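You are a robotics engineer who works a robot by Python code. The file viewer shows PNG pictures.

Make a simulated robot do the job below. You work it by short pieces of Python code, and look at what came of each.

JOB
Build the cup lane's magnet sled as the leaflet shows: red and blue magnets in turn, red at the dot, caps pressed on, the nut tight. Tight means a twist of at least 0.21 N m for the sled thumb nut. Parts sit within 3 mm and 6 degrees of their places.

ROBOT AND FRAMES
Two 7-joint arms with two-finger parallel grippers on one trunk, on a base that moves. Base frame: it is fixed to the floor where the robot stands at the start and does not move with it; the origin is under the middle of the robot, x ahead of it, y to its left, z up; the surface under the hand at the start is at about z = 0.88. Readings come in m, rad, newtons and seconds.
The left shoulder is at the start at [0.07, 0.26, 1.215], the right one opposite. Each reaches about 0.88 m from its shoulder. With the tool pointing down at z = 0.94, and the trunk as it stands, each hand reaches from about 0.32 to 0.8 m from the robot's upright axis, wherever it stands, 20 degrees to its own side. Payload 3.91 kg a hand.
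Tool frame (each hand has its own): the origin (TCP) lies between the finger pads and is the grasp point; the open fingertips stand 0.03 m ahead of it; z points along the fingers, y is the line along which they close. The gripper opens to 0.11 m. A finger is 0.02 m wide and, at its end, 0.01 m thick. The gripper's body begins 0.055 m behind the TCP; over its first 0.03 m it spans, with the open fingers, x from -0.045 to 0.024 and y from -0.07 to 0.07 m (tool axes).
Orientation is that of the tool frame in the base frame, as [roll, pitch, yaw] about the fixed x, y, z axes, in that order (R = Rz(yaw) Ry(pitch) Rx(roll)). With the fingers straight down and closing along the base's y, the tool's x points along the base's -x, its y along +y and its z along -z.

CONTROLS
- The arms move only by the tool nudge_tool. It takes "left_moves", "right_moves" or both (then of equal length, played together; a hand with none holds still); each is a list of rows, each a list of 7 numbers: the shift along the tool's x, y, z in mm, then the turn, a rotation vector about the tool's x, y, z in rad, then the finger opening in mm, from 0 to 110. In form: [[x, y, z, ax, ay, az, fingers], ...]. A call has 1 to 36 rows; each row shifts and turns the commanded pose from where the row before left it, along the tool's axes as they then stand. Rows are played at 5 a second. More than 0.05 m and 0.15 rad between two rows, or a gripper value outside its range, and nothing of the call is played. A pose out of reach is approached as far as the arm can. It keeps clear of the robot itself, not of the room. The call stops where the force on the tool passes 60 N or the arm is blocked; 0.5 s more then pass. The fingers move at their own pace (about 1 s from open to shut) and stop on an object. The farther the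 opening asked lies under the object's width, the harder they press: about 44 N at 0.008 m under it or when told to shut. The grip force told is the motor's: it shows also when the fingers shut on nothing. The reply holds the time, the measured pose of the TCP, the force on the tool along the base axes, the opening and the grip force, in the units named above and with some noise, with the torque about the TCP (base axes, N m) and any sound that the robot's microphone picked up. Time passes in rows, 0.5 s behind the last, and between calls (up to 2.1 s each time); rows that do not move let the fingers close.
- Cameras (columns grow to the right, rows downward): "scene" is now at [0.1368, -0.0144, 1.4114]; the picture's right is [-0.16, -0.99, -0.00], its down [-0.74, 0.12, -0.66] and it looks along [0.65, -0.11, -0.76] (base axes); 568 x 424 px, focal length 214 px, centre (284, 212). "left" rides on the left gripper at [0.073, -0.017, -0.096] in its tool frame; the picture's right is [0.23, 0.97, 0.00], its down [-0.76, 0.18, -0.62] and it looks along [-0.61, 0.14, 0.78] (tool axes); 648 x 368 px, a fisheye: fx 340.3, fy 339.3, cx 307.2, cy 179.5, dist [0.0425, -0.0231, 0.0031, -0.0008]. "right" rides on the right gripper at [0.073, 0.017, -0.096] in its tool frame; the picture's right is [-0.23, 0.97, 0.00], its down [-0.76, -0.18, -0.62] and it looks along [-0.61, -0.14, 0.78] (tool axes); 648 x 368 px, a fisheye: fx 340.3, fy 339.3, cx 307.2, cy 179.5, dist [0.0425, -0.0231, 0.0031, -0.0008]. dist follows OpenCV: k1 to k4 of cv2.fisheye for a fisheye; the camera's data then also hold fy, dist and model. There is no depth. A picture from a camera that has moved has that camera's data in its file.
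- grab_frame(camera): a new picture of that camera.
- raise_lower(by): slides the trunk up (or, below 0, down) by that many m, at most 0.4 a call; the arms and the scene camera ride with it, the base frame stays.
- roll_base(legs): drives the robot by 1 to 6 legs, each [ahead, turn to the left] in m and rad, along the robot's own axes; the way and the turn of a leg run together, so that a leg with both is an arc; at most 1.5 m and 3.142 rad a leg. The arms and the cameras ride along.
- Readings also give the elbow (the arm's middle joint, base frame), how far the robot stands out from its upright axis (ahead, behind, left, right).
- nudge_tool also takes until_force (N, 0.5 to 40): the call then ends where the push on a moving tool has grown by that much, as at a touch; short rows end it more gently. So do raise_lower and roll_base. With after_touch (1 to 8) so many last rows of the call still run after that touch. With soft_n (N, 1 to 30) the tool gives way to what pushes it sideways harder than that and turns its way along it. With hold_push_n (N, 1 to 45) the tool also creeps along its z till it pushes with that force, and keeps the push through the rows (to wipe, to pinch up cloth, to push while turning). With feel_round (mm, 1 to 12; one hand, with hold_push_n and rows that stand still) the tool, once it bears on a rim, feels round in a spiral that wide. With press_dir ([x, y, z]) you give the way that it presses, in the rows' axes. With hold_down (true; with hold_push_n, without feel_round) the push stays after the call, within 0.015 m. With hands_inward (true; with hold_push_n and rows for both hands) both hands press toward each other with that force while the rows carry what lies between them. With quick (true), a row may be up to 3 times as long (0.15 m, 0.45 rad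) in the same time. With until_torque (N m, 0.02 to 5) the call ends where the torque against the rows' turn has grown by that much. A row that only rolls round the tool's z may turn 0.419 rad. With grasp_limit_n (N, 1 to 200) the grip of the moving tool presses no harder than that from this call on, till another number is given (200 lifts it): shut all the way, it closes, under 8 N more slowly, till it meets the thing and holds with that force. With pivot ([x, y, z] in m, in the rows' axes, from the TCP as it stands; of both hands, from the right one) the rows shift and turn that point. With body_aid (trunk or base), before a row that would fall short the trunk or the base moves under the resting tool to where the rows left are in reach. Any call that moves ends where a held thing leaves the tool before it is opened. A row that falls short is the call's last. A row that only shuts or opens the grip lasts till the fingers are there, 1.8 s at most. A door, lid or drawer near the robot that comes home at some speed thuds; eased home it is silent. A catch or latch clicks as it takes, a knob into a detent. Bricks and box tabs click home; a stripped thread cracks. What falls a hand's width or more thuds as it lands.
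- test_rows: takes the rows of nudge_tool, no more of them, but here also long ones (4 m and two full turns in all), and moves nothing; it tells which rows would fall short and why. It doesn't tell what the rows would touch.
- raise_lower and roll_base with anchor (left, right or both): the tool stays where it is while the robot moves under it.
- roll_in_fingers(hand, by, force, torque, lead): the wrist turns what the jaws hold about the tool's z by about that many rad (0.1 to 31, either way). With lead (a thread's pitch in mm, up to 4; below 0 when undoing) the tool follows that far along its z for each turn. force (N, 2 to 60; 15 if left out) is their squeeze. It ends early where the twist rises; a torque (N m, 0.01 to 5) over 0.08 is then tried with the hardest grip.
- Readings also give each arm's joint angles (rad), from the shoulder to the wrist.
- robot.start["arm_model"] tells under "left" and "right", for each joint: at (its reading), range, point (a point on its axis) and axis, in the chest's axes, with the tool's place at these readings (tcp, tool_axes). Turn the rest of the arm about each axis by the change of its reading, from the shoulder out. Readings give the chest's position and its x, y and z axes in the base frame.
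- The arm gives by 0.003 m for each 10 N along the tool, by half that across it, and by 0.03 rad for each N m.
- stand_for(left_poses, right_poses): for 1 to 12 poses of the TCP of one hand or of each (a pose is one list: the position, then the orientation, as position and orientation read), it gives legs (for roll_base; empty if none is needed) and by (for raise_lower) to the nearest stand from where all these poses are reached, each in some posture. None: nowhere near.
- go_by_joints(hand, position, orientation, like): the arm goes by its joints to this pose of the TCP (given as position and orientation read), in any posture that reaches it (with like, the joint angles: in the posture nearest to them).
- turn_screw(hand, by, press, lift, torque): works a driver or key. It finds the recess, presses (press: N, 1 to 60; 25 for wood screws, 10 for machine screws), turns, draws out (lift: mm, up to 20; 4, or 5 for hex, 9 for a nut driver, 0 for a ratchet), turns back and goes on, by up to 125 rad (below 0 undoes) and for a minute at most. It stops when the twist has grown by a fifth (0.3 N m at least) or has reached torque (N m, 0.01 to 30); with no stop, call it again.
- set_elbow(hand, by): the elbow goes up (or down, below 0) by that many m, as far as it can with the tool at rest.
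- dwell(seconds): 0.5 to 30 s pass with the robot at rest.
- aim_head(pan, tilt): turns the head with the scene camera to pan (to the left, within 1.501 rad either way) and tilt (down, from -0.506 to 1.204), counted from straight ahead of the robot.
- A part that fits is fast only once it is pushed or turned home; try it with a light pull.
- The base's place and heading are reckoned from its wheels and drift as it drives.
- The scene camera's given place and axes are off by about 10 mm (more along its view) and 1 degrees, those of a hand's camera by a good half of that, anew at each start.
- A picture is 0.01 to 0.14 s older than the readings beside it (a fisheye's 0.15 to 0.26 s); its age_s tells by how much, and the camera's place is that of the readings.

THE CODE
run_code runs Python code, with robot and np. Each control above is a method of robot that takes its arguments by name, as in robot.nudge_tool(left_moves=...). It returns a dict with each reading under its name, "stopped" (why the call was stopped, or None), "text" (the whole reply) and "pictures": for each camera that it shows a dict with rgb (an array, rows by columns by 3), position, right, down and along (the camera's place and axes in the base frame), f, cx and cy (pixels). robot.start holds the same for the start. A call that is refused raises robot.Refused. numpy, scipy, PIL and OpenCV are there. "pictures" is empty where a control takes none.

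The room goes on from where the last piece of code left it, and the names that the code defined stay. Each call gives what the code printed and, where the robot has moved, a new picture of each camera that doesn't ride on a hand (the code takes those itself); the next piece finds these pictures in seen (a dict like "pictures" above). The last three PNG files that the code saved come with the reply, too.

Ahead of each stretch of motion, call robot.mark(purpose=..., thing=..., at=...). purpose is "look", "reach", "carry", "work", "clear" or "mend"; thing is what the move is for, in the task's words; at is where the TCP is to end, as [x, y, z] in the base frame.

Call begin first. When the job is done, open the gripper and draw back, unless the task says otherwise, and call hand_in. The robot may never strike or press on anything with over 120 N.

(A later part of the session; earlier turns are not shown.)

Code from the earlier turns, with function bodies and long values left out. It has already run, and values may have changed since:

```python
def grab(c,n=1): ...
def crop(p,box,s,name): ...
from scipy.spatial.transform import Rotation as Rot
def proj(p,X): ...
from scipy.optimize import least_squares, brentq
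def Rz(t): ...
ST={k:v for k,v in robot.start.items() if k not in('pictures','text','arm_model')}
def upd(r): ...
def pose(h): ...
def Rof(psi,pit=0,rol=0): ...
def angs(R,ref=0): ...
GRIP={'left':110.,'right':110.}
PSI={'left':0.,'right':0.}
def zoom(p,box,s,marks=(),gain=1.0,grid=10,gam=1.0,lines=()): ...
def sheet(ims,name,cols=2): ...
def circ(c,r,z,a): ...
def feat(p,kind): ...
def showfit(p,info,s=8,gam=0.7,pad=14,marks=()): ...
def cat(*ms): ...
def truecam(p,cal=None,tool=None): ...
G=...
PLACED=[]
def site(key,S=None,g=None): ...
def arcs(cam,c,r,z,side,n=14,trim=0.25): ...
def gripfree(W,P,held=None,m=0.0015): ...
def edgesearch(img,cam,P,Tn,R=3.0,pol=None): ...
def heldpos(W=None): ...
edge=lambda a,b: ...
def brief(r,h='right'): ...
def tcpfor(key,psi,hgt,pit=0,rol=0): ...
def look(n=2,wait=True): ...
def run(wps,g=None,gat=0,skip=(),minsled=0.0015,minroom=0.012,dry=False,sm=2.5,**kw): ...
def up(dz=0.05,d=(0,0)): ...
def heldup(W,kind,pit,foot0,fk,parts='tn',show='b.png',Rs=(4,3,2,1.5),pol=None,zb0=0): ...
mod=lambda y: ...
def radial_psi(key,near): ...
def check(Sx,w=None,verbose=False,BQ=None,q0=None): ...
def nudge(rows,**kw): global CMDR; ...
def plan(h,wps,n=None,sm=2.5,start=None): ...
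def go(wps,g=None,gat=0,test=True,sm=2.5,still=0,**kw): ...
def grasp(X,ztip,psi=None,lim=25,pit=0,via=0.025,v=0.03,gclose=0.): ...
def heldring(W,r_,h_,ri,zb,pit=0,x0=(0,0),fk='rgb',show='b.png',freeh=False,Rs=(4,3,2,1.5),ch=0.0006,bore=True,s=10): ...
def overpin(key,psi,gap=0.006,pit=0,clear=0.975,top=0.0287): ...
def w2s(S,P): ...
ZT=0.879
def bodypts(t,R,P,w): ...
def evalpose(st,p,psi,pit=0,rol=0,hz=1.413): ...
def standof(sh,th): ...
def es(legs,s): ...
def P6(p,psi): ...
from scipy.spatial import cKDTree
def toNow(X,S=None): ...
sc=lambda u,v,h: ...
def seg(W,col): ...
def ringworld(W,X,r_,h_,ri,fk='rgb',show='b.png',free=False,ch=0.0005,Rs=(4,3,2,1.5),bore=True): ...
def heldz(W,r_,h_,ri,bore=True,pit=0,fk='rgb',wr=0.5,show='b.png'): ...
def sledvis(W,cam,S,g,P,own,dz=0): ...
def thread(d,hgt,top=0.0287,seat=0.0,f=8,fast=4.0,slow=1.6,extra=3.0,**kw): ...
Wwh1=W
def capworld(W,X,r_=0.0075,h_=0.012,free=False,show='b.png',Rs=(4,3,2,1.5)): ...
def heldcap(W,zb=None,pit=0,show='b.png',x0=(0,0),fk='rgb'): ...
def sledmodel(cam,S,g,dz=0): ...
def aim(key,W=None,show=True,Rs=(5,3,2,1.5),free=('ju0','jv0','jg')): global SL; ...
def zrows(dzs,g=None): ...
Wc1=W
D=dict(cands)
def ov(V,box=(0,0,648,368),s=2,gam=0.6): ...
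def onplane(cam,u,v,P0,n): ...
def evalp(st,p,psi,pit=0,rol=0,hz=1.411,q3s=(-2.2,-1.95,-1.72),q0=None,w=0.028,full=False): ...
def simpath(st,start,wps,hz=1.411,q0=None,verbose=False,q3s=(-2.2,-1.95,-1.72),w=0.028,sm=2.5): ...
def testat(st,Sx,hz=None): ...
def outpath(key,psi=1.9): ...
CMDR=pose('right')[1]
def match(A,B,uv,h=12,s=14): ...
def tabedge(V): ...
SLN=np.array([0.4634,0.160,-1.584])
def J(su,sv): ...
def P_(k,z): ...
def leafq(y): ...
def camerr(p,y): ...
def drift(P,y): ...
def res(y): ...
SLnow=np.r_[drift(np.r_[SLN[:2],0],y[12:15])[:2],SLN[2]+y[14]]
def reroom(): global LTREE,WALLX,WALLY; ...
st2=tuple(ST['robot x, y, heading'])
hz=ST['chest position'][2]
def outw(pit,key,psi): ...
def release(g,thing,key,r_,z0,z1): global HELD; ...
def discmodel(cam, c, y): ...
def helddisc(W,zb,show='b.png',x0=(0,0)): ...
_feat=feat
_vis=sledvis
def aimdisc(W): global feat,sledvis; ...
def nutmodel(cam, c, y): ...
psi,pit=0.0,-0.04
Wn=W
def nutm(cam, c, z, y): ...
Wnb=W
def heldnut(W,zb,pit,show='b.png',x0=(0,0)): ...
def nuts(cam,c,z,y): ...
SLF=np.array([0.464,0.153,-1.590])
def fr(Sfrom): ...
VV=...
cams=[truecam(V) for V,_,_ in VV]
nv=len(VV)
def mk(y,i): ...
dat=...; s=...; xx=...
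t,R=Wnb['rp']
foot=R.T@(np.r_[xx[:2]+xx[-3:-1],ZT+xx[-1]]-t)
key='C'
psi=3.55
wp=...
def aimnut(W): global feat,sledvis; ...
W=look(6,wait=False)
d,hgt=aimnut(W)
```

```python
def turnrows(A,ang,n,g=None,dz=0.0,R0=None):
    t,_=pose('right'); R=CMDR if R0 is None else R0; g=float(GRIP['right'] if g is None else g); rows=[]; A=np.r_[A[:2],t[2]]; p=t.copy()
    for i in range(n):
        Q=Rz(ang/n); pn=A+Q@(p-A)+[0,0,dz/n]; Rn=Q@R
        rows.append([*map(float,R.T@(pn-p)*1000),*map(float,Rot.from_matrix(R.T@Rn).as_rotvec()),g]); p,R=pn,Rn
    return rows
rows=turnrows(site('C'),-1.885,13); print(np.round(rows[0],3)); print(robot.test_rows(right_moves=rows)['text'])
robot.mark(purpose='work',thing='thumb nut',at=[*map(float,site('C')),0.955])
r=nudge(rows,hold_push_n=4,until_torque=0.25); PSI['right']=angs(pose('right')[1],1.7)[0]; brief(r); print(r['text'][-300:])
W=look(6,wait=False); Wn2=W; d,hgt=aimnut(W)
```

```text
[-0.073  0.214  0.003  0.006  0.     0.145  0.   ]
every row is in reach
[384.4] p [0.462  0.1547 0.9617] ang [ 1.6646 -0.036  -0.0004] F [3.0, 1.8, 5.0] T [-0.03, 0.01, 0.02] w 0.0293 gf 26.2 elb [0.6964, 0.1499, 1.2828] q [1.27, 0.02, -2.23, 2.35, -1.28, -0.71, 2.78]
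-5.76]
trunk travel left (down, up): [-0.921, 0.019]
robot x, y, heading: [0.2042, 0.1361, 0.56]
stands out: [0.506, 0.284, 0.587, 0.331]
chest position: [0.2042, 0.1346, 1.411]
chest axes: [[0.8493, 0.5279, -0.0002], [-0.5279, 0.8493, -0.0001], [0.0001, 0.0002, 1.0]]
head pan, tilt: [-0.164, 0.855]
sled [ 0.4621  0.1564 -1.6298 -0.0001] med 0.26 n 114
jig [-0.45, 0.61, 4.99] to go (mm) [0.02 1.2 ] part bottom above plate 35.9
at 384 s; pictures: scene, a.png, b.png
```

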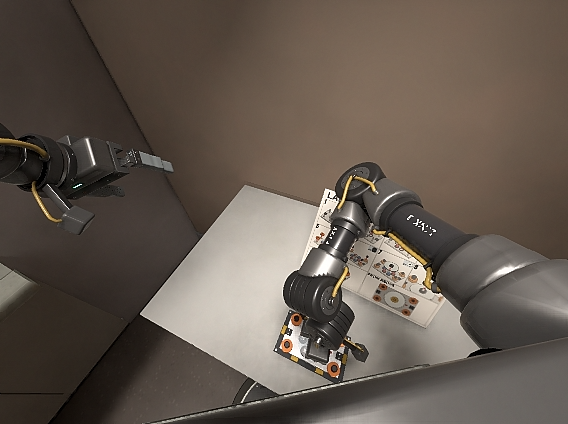

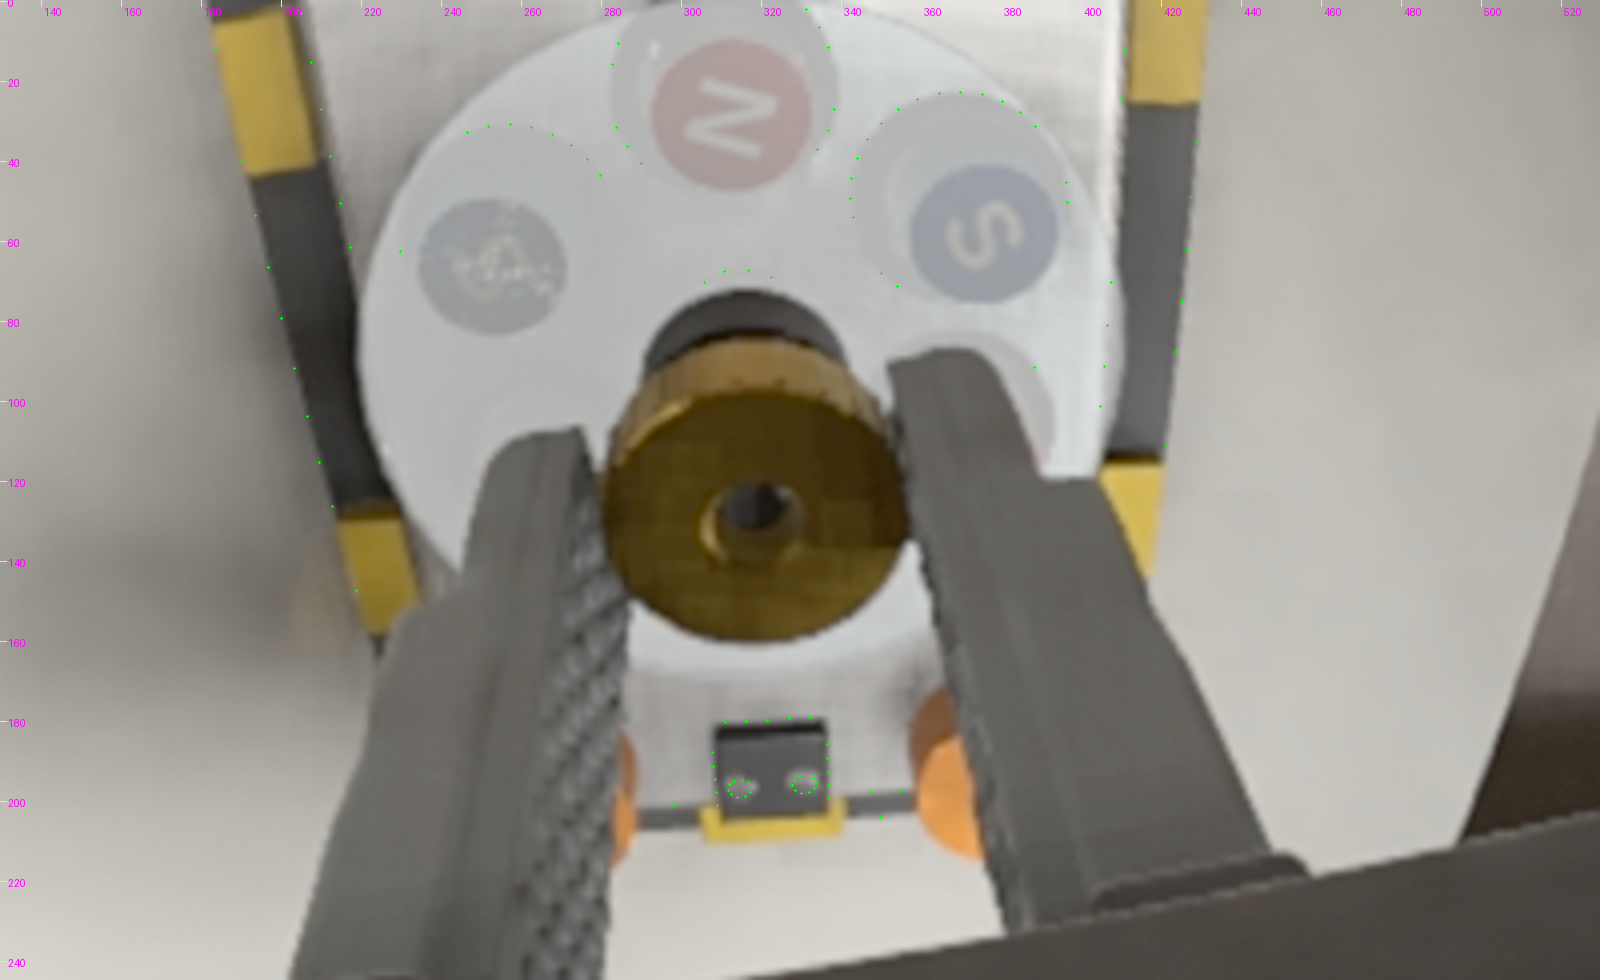

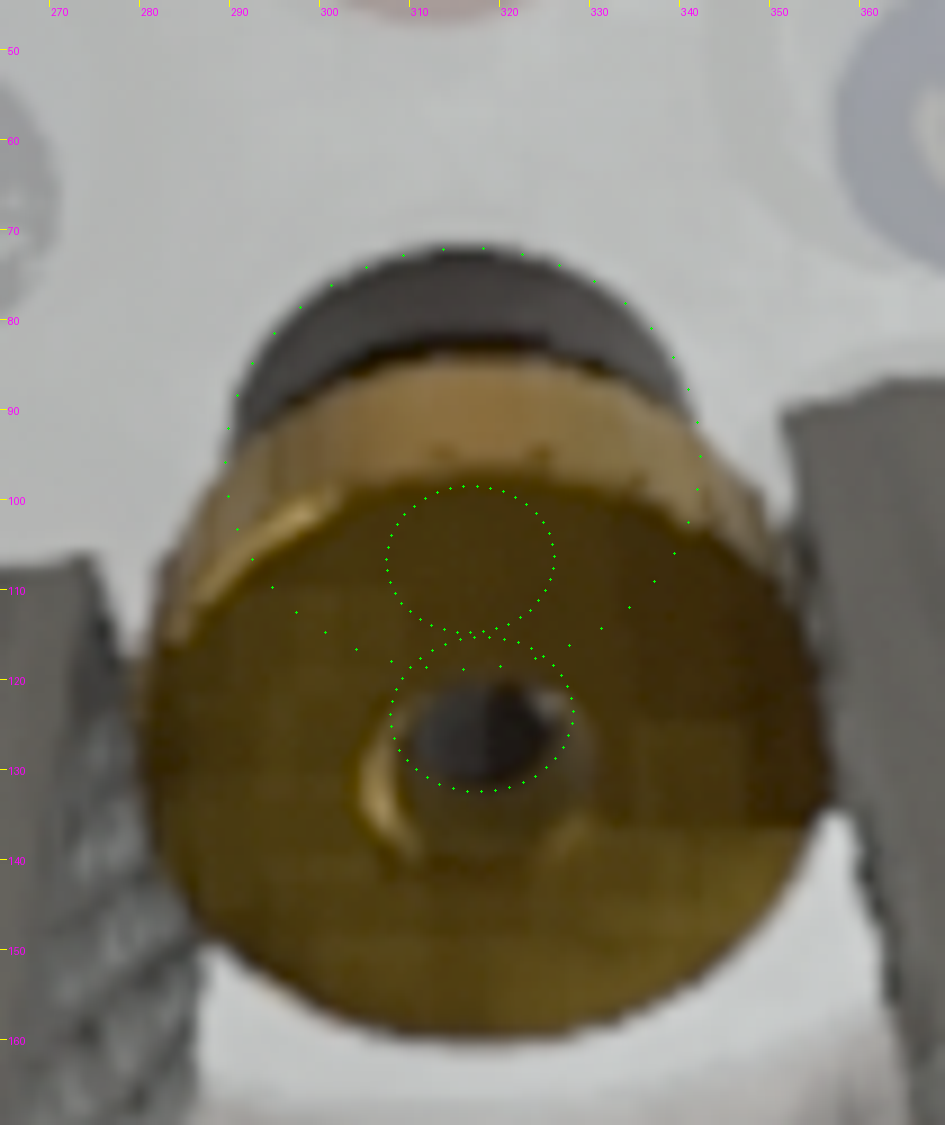

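```python
W=look(6); Wn3=W; print(ST['right_position'],ST['right_mean force'],angs(pose('right')[1],1.7)); d,hgt=aimnut(W)
t,R=pose('right'); print('axis in tool at z=35',R.T@(np.r_[site('C'),t[2]-0.035]-t)*1000)
```

```text
[0.462, 0.1547, 0.9617] [2.86, 0.85, 4.19] (np.float64(1.6645926535897937), np.float64(-0.03599999999999981), np.float64(-0.0004073464102067881))
sled [ 0.4621  0.1563 -1.5905  0.0001] med 0.21 n 105
jig [-0.07, 0.56, 3.72] to go (mm) [-0.    1.11] part bottom above plate 35.7
axis in tool at z=35 [-0.3297 -0.2515 35.0347]
at 385 s; pictures: scene, a.png, b.png
```

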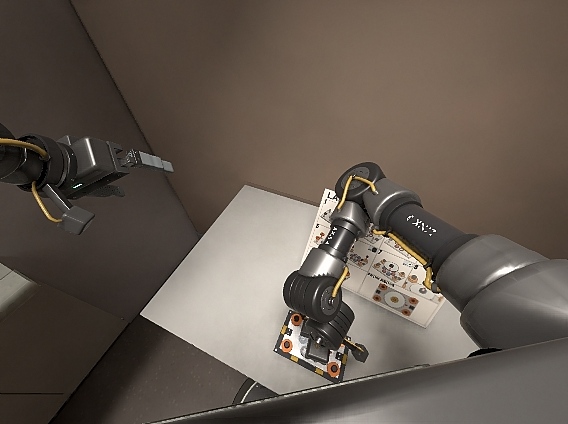

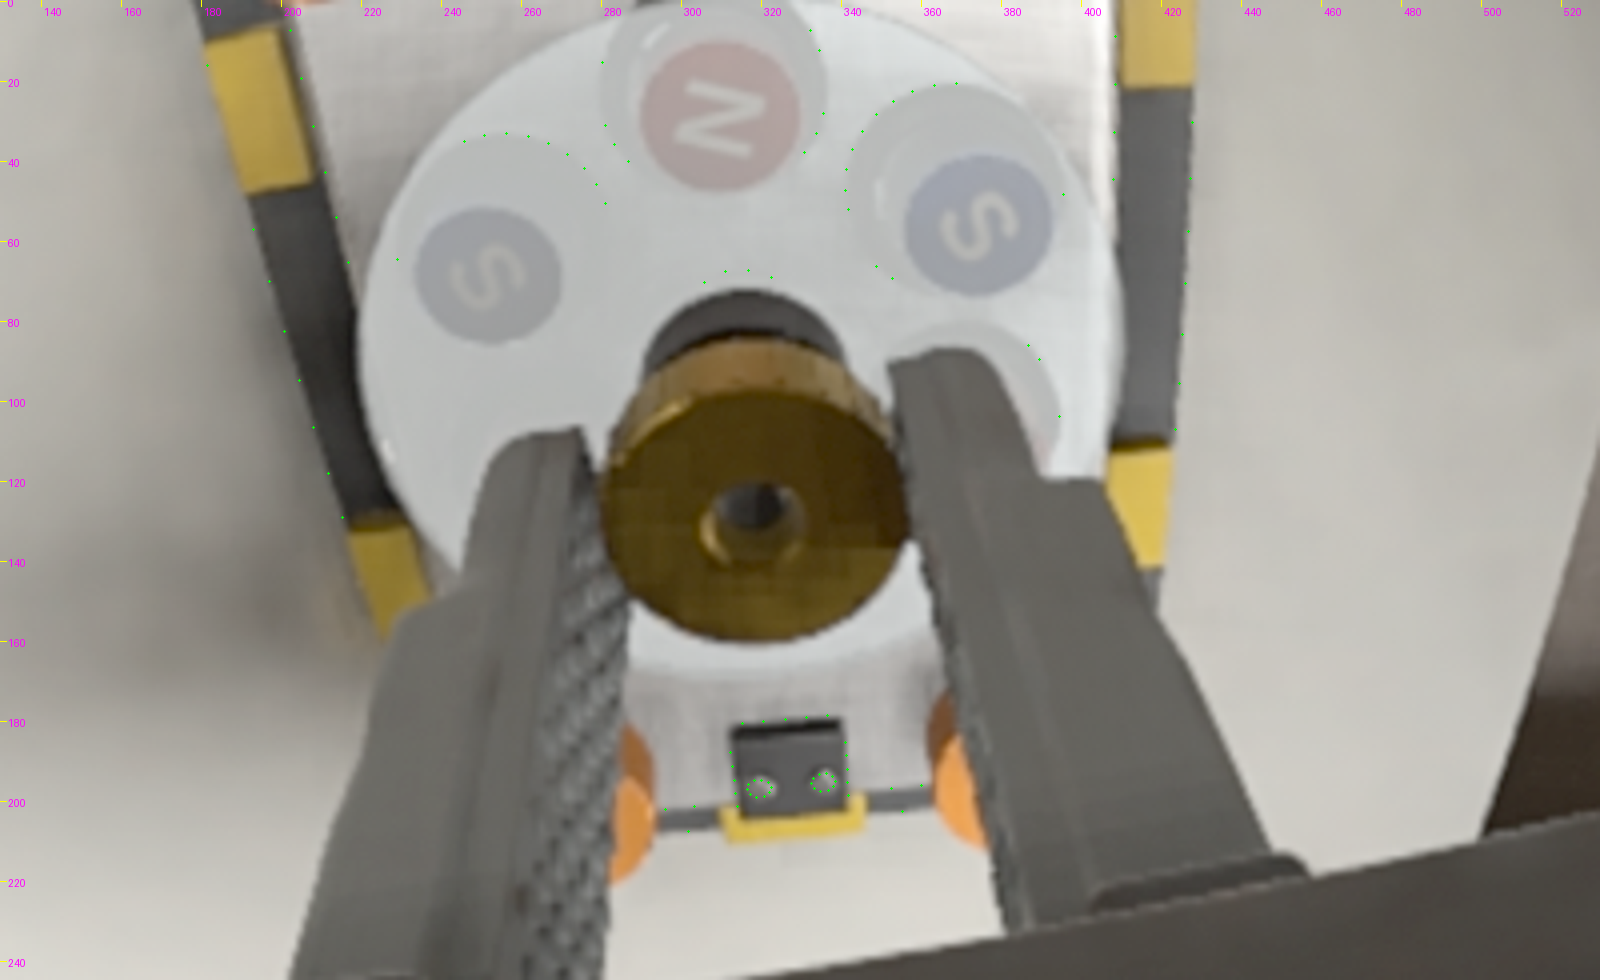

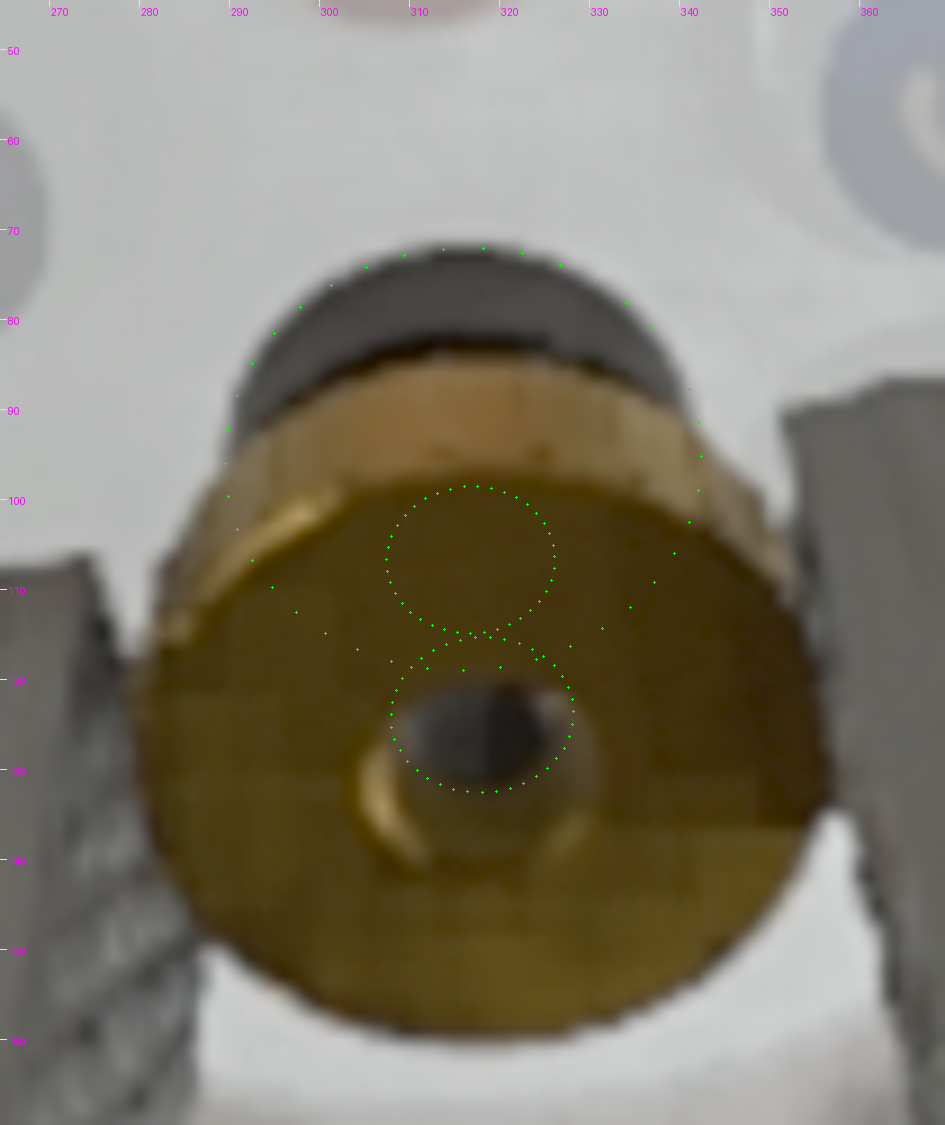

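```python
t,R=pose('right'); F=np.array(ST['right_mean force']); dxy=site('C')-t[:2]+F[:2]*0.00015; print(dxy*1000)
ps=angs(CMDR,1.7)[0]; R1=Rof(ps+0.135); g=39.
rows=[[0,0,0,0,0,0,g],[*map(float,CMDR.T@np.r_[dxy*1000,0.3]),*map(float,Rot.from_matrix(CMDR.T@R1).as_rotvec()),g]]+[[0,0,0,0,0,-0.37,g]]*5
print(robot.test_rows(right_moves=rows)['text'])
r=nudge(rows,grasp_limit_n=200); GRIP['right']=g; PSI['right']=ps+0.135+1.85; brief(r)
HELD=dict(xy=np.array([0.,0.]),zb=0.034,r=0.016,h=0.015)
W=look(6); Wn4=W; d,hgt=aimnut(W)
```

```text
[0.5447 1.7358]
every row is in reach
[387.5] p [0.4613 0.157  0.9612] ang [3.6546 0.     0.0006] F [-0.1, 0.3, -0.4] T [-0.02, 0.02, 0.03] w 0.0388 gf 0.0 elb [0.689, 0.1638, 1.2956] q [1.31, -0.01, -2.26, 2.32, -1.23, -0.65, 0.79]
sled [ 0.4613  0.1558 -1.5902  0.0001] med 0.22 n 128
jig [-0.23, 0.7, 3.14] to go (mm) [-0.09 -1.08] part bottom above plate 34.4
at 388 s; pictures: scene, a.png, b.png
```

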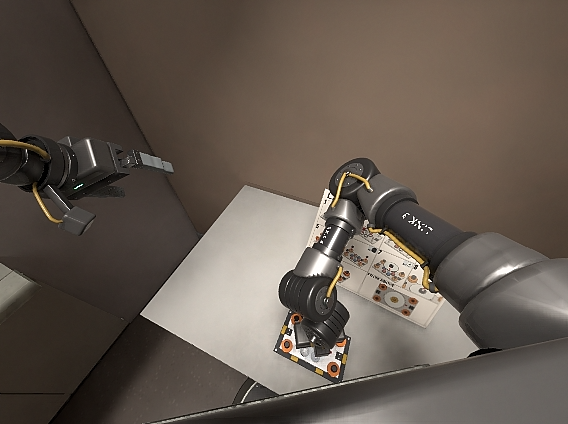

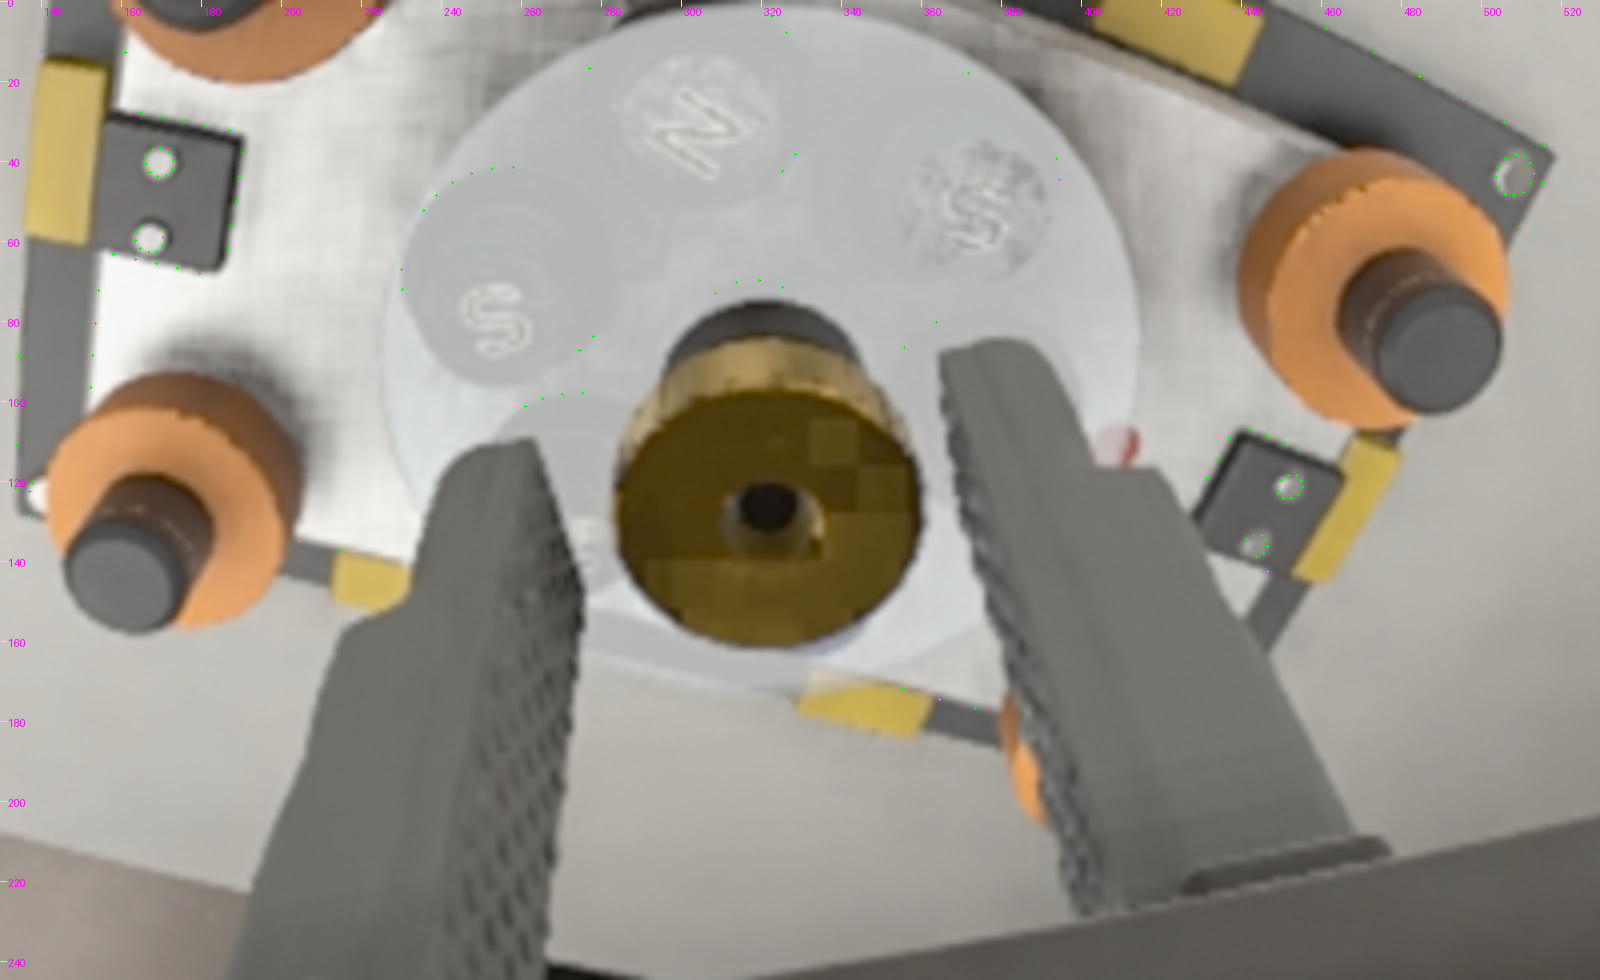

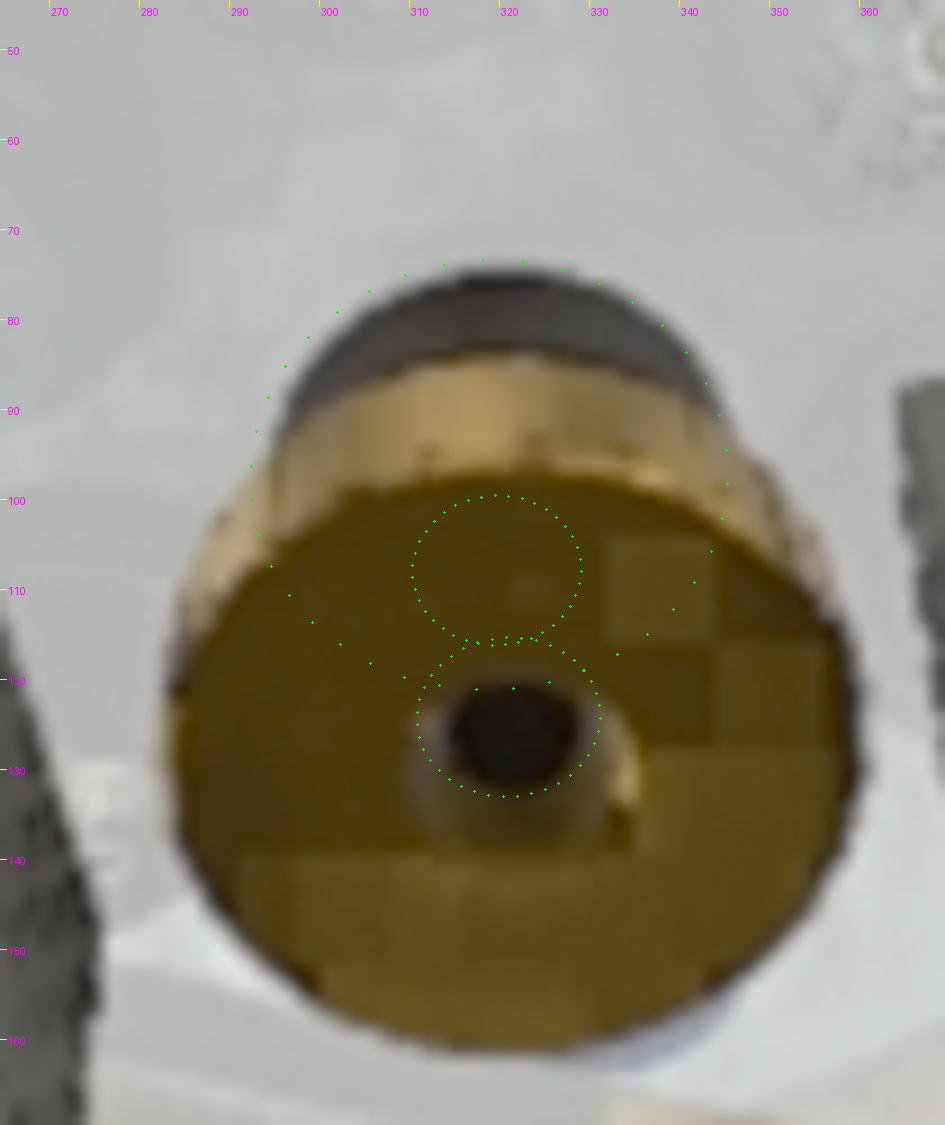

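```python
r=nudge([[*map(float,CMDR.T@np.array([-0.1,-0.95,0])),0,0,0,39.]])
r=upd(robot.roll_in_fingers(hand='right',by=31.0,force=15,torque=0.29,lead=1.25)); print(r['text'])
CMDR=pose('right')[1]; GRIP['right']=ST['right_grip_width']*1000; PSI['right']=angs(CMDR,4.44-ST['right_joint angles'][6])[0]; print(PSI)
W=look(6); Wn5=W; d,hgt=aimnut(W)
```

```text
clock: 451.3
left_position: [0.4965, 0.5521, 1.3509]
left_orientation: [-2.668, 0.598, -2.333]
left_force: [-0.1, 0.2, 0.3]
left_mean force: [0.03, -0.08, 0.08]
left_ft_torque: [0.0, 0.0, -0.01]
left_grip_width: 0.1099
left_finger_force: 0.0
left_joint angles: [2.166, 0.827, -1.681, 2.485, -1.182, -0.194, -2.897]
left_elbow: [0.1887, 0.7363, 1.5636]
right_position: [0.4624, 0.155, 0.9577]
right_orientation: [-3.138, 0.003, -1.246]
right_force: [0.0, 0.4, -0.9]
right_mean force: [-0.04, 0.02, -0.02]
right_ft_torque: [0.01, 0.03, -0.03]
right_grip_width: 0.0452
right_finger_force: 0.1
right_joint angles: [1.154, 0.094, -2.066, 2.314, -1.48, -0.667, 2.525]
right_elbow: [0.6944, 0.1269, 1.248]
trunk travel left (down, up): [-0.922, 0.018]
robot x, y, heading: [0.2042, 0.1361, 0.56]
stands out: [0.497, 0.284, 0.587, 0.352]
chest position: [0.2039, 0.1357, 1.4123]
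chest axes: [[0.8493, 0.528, -0.0001], [-0.528, 0.8493, -0.0001], [0.0001, 0.0002, 1.0]]
head pan, tilt: [-0.164, 0.855]
fingers rolled: 17.453
strokes: 7
{'left': 0.25, 'right': np.float64(1.8955926535897927)}
sled [ 0.4626  0.1555 -1.5919  0.0001] med 0.31 n 108
jig [-0.12, 0.22, 1.91] to go (mm) [0.12 0.37] part bottom above plate 31.1
at 452 s; pictures: scene, a.png, b.png
```

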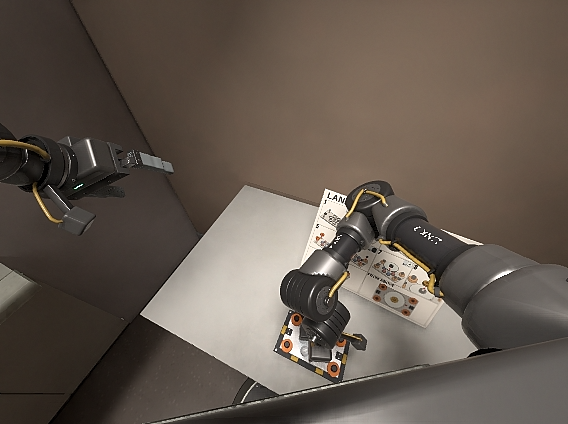

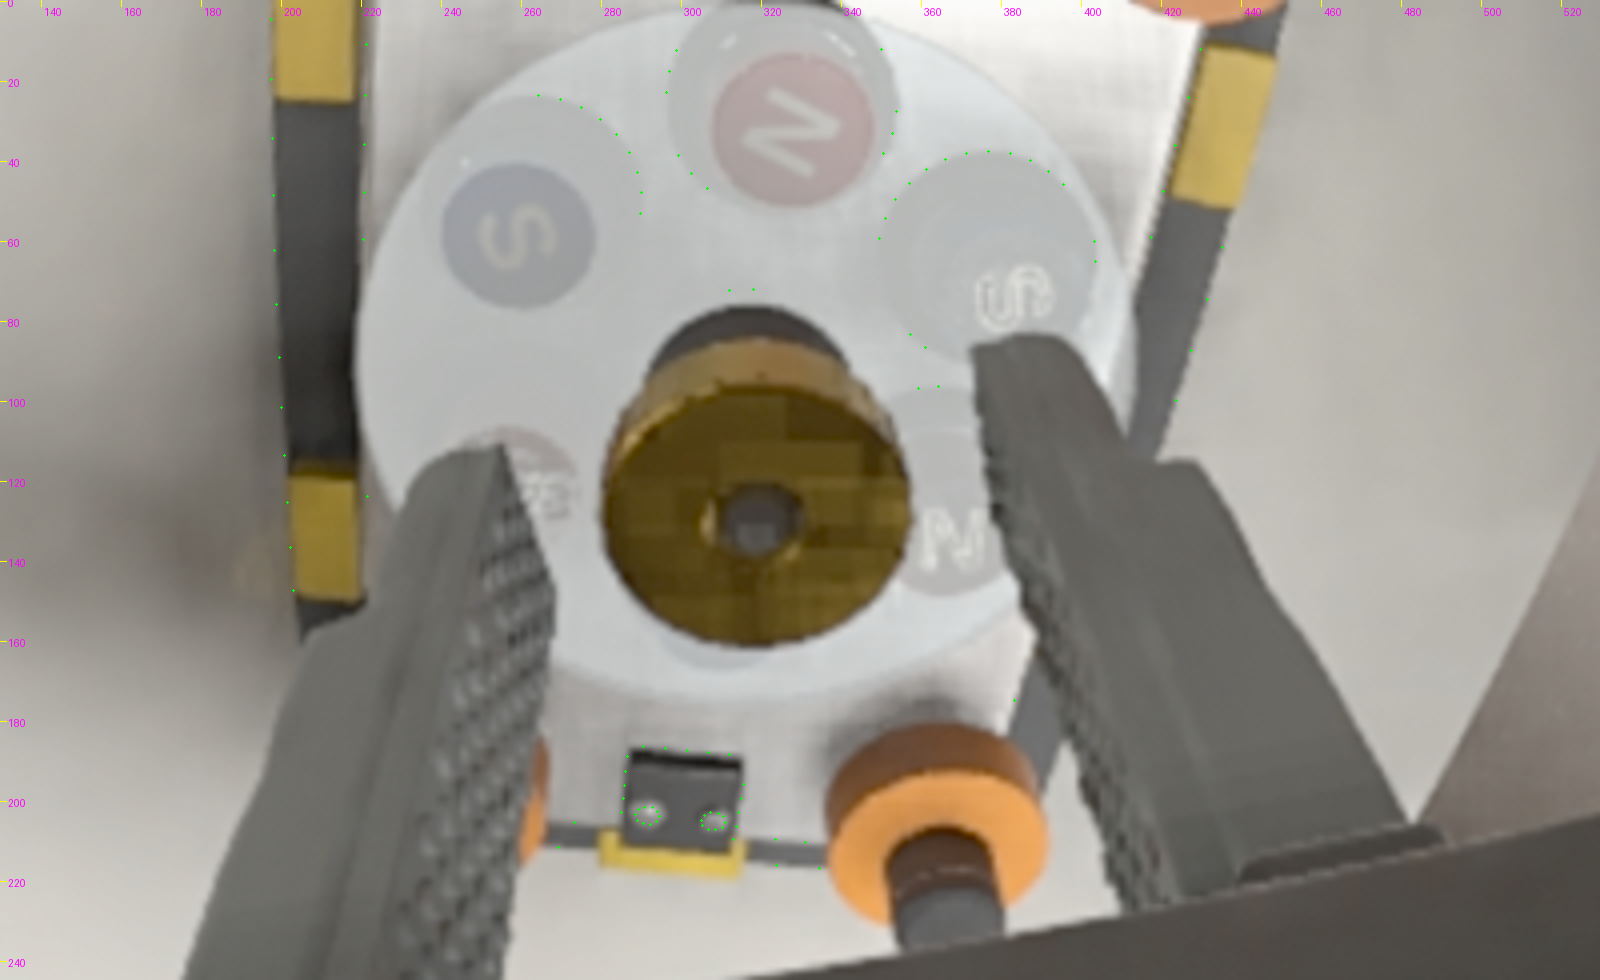

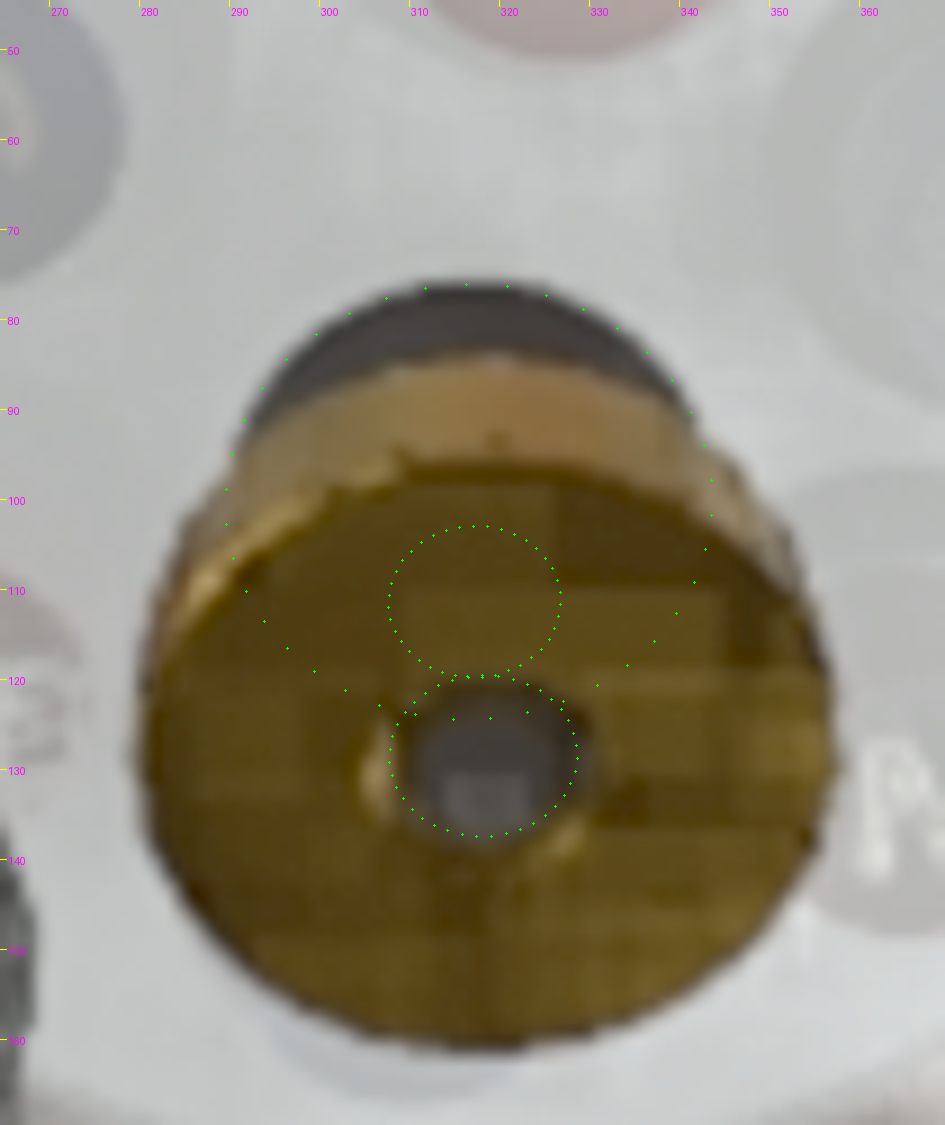

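```python
r=upd(robot.roll_in_fingers(hand='right',by=31.0,force=15,torque=0.29,lead=1.25)); print(r['text'][r['text'].index('right_position'):])
CMDR=pose('right')[1]; GRIP['right']=ST['right_grip_width']*1000; PSI['right']=angs(CMDR,4.44-ST['right_joint angles'][6])[0]; print(PSI)
W=look(6); Wn6=W; d,hgt=aimnut(W)
```

```text
right_position: [0.4637, 0.1569, 0.955]
right_orientation: [3.141, -0.011, 0.819]
right_force: [-0.6, 0.9, 0.2]
right_mean force: [-0.02, 0.09, 0.18]
right_ft_torque: [0.0, 0.01, 0.03]
right_grip_width: 0.0452
right_finger_force: 0.1
right_joint angles: [1.147, 0.094, -2.073, 2.307, -1.48, -0.679, 0.459]
right_elbow: [0.6929, 0.121, 1.2424]
trunk travel left (down, up): [-0.922, 0.018]
robot x, y, heading: [0.2042, 0.1361, 0.56]
stands out: [0.497, 0.284, 0.587, 0.352]
chest position: [0.2039, 0.1357, 1.4123]
chest axes: [[0.8493, 0.528, -0.0002], [-0.528, 0.8493, -0.0001], [0.0001, 0.0002, 1.0]]
head pan, tilt: [-0.164, 0.855]
fingers rolled: 13.509
strokes: 7
stopped: the twist at the wrist rose to the torque asked for
{'left': 0.25, 'right': np.float64(3.960592653589792)}
sled [ 0.463   0.1562 -1.5999  0.0001] med 0.19 n 103
jig [0.04, -0.24, 14.52] to go (mm) [-0.96 -0.93] part bottom above plate 28.4
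at 525 s; pictures: scene, a.png, b.png
```

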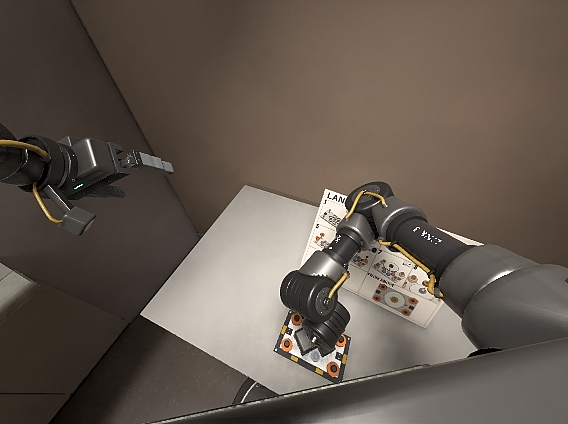

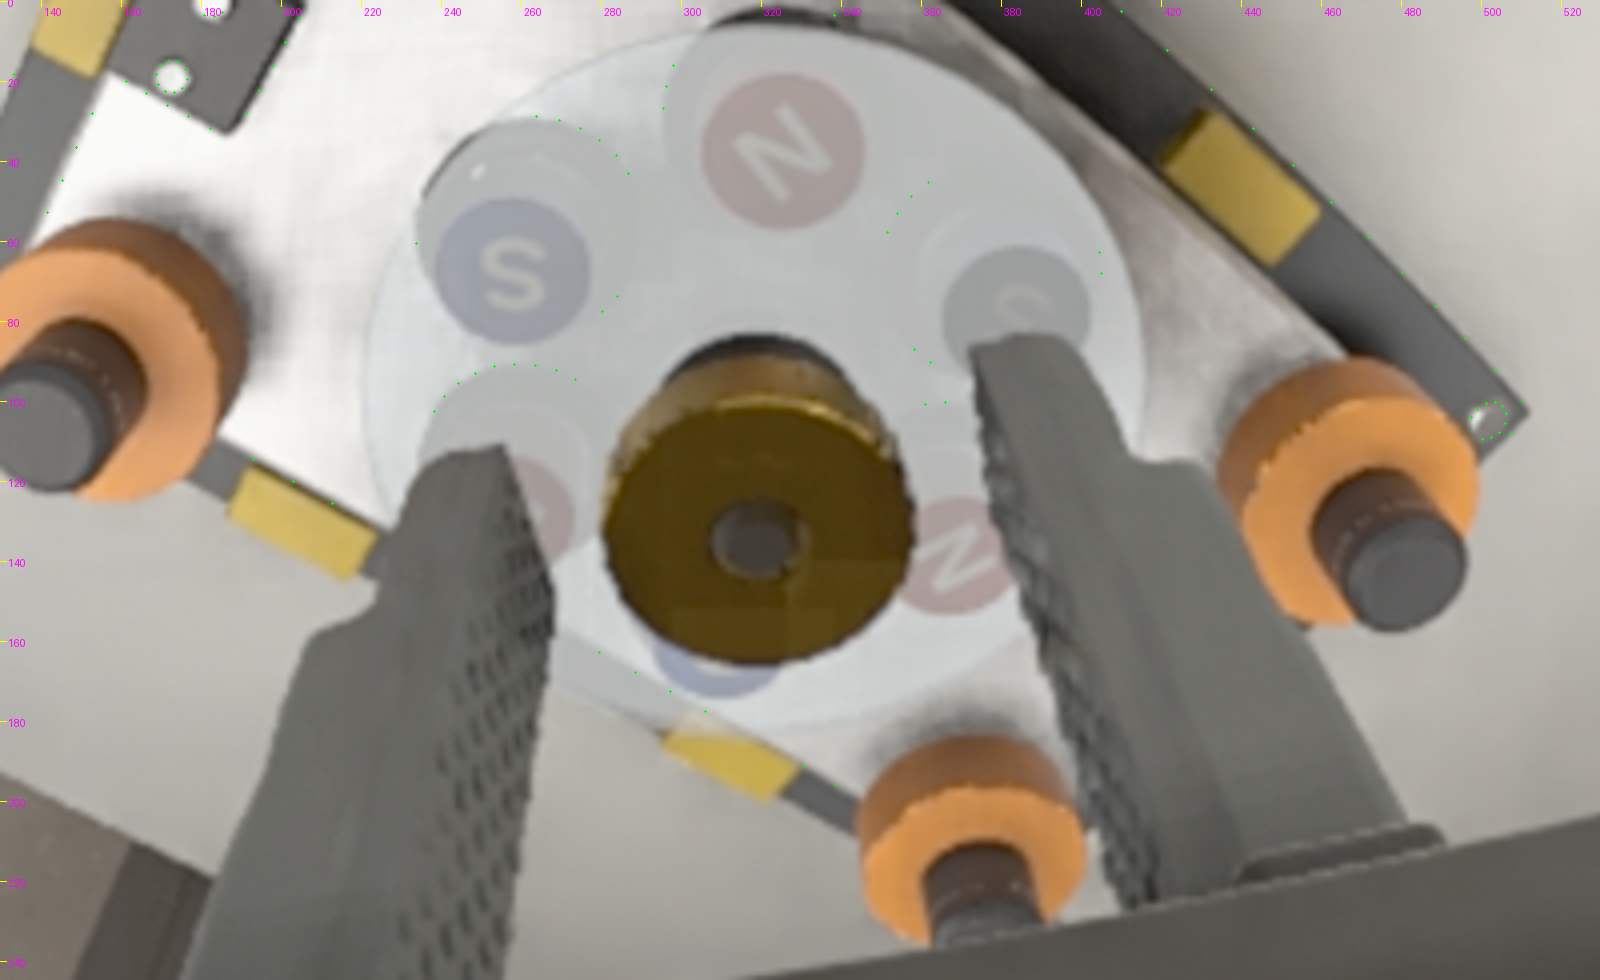

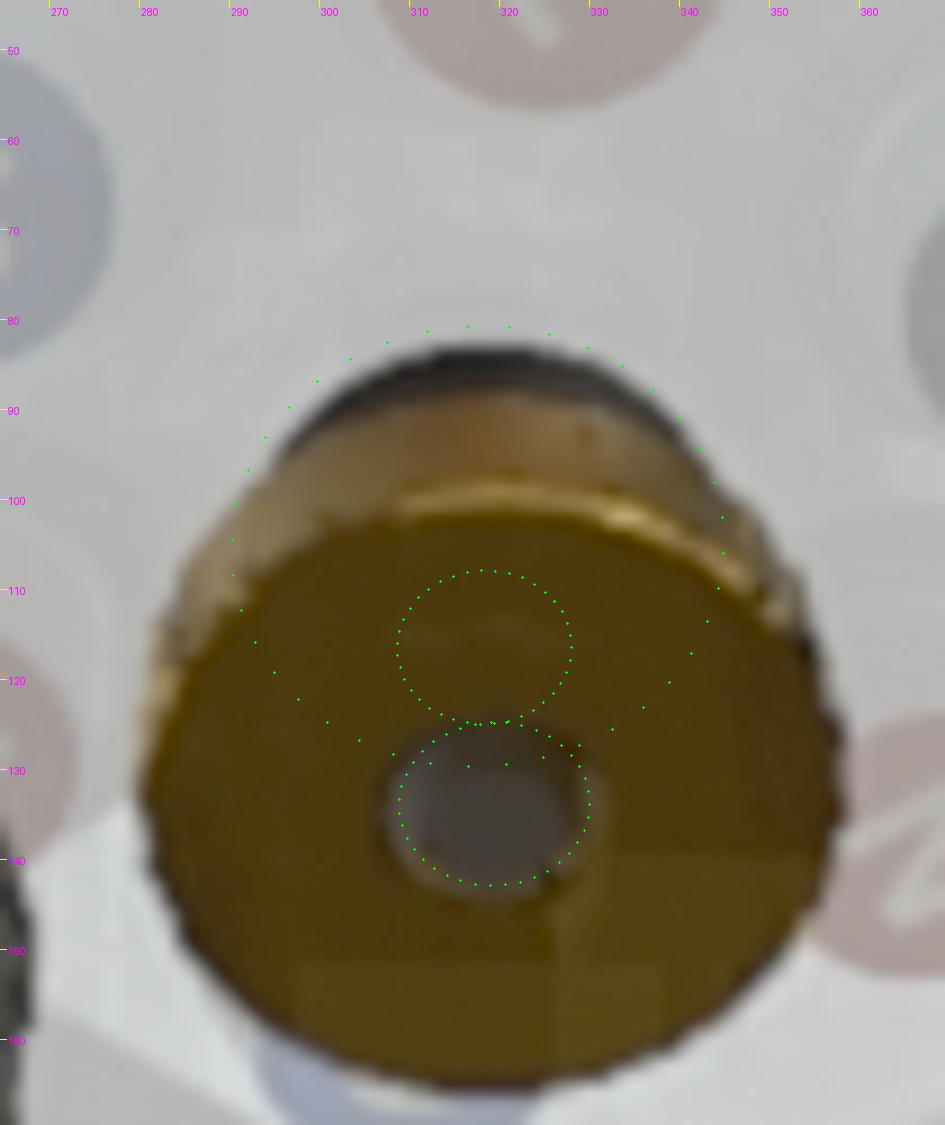

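```python
HELD=None; PLACED.append(('C',0.0153,0.0287,0.043)); GRIP['right']=45.
tgt=[0.515,0.265,1.035]
robot.mark(purpose='clear',thing='thumb nut',at=tgt)
r=run(up(0.032,(0.001,0.002))+[dict(p=tgt,psi=PSI['right'],v=0.03)],skip=('C',),g=70,gat=3,minroom=0.02)
W=look(6); Wf=W; zoom(W,(130,0,560,270),3,gam=0.7,grid=0).save('a.png')
pF=grab('scene',6); zoom(pF,(262,300,362,392),11,grid=0).save('b.png'); crop(pF,(120,150,568,424),3,'c.png')
```

```text
clearance {'leaf': (0.122, 'elbow', 0), 'wy': (0.518, 'upper', 6), 'wx': (0.198, 'elbow', 7)} q7 0.25 0.5 ik 0.0 rows 9
sled clearance (0.0164, 'r4', 0.0)
[527.5] p [0.5161 0.264  1.0353] ang [3.9606 0.001  0.0036] F [-0.7, -0.4, 0.1] T [0.04, 0.01, -0.02] w 0.0704 gf 0.1 elb [0.7127, 0.1651, 1.3812] q [1.52, 0.03, -1.99, 2.14, -1.24, -0.26, 0.24]
at 528 s; pictures: scene, a.png, b.png, c.png
```

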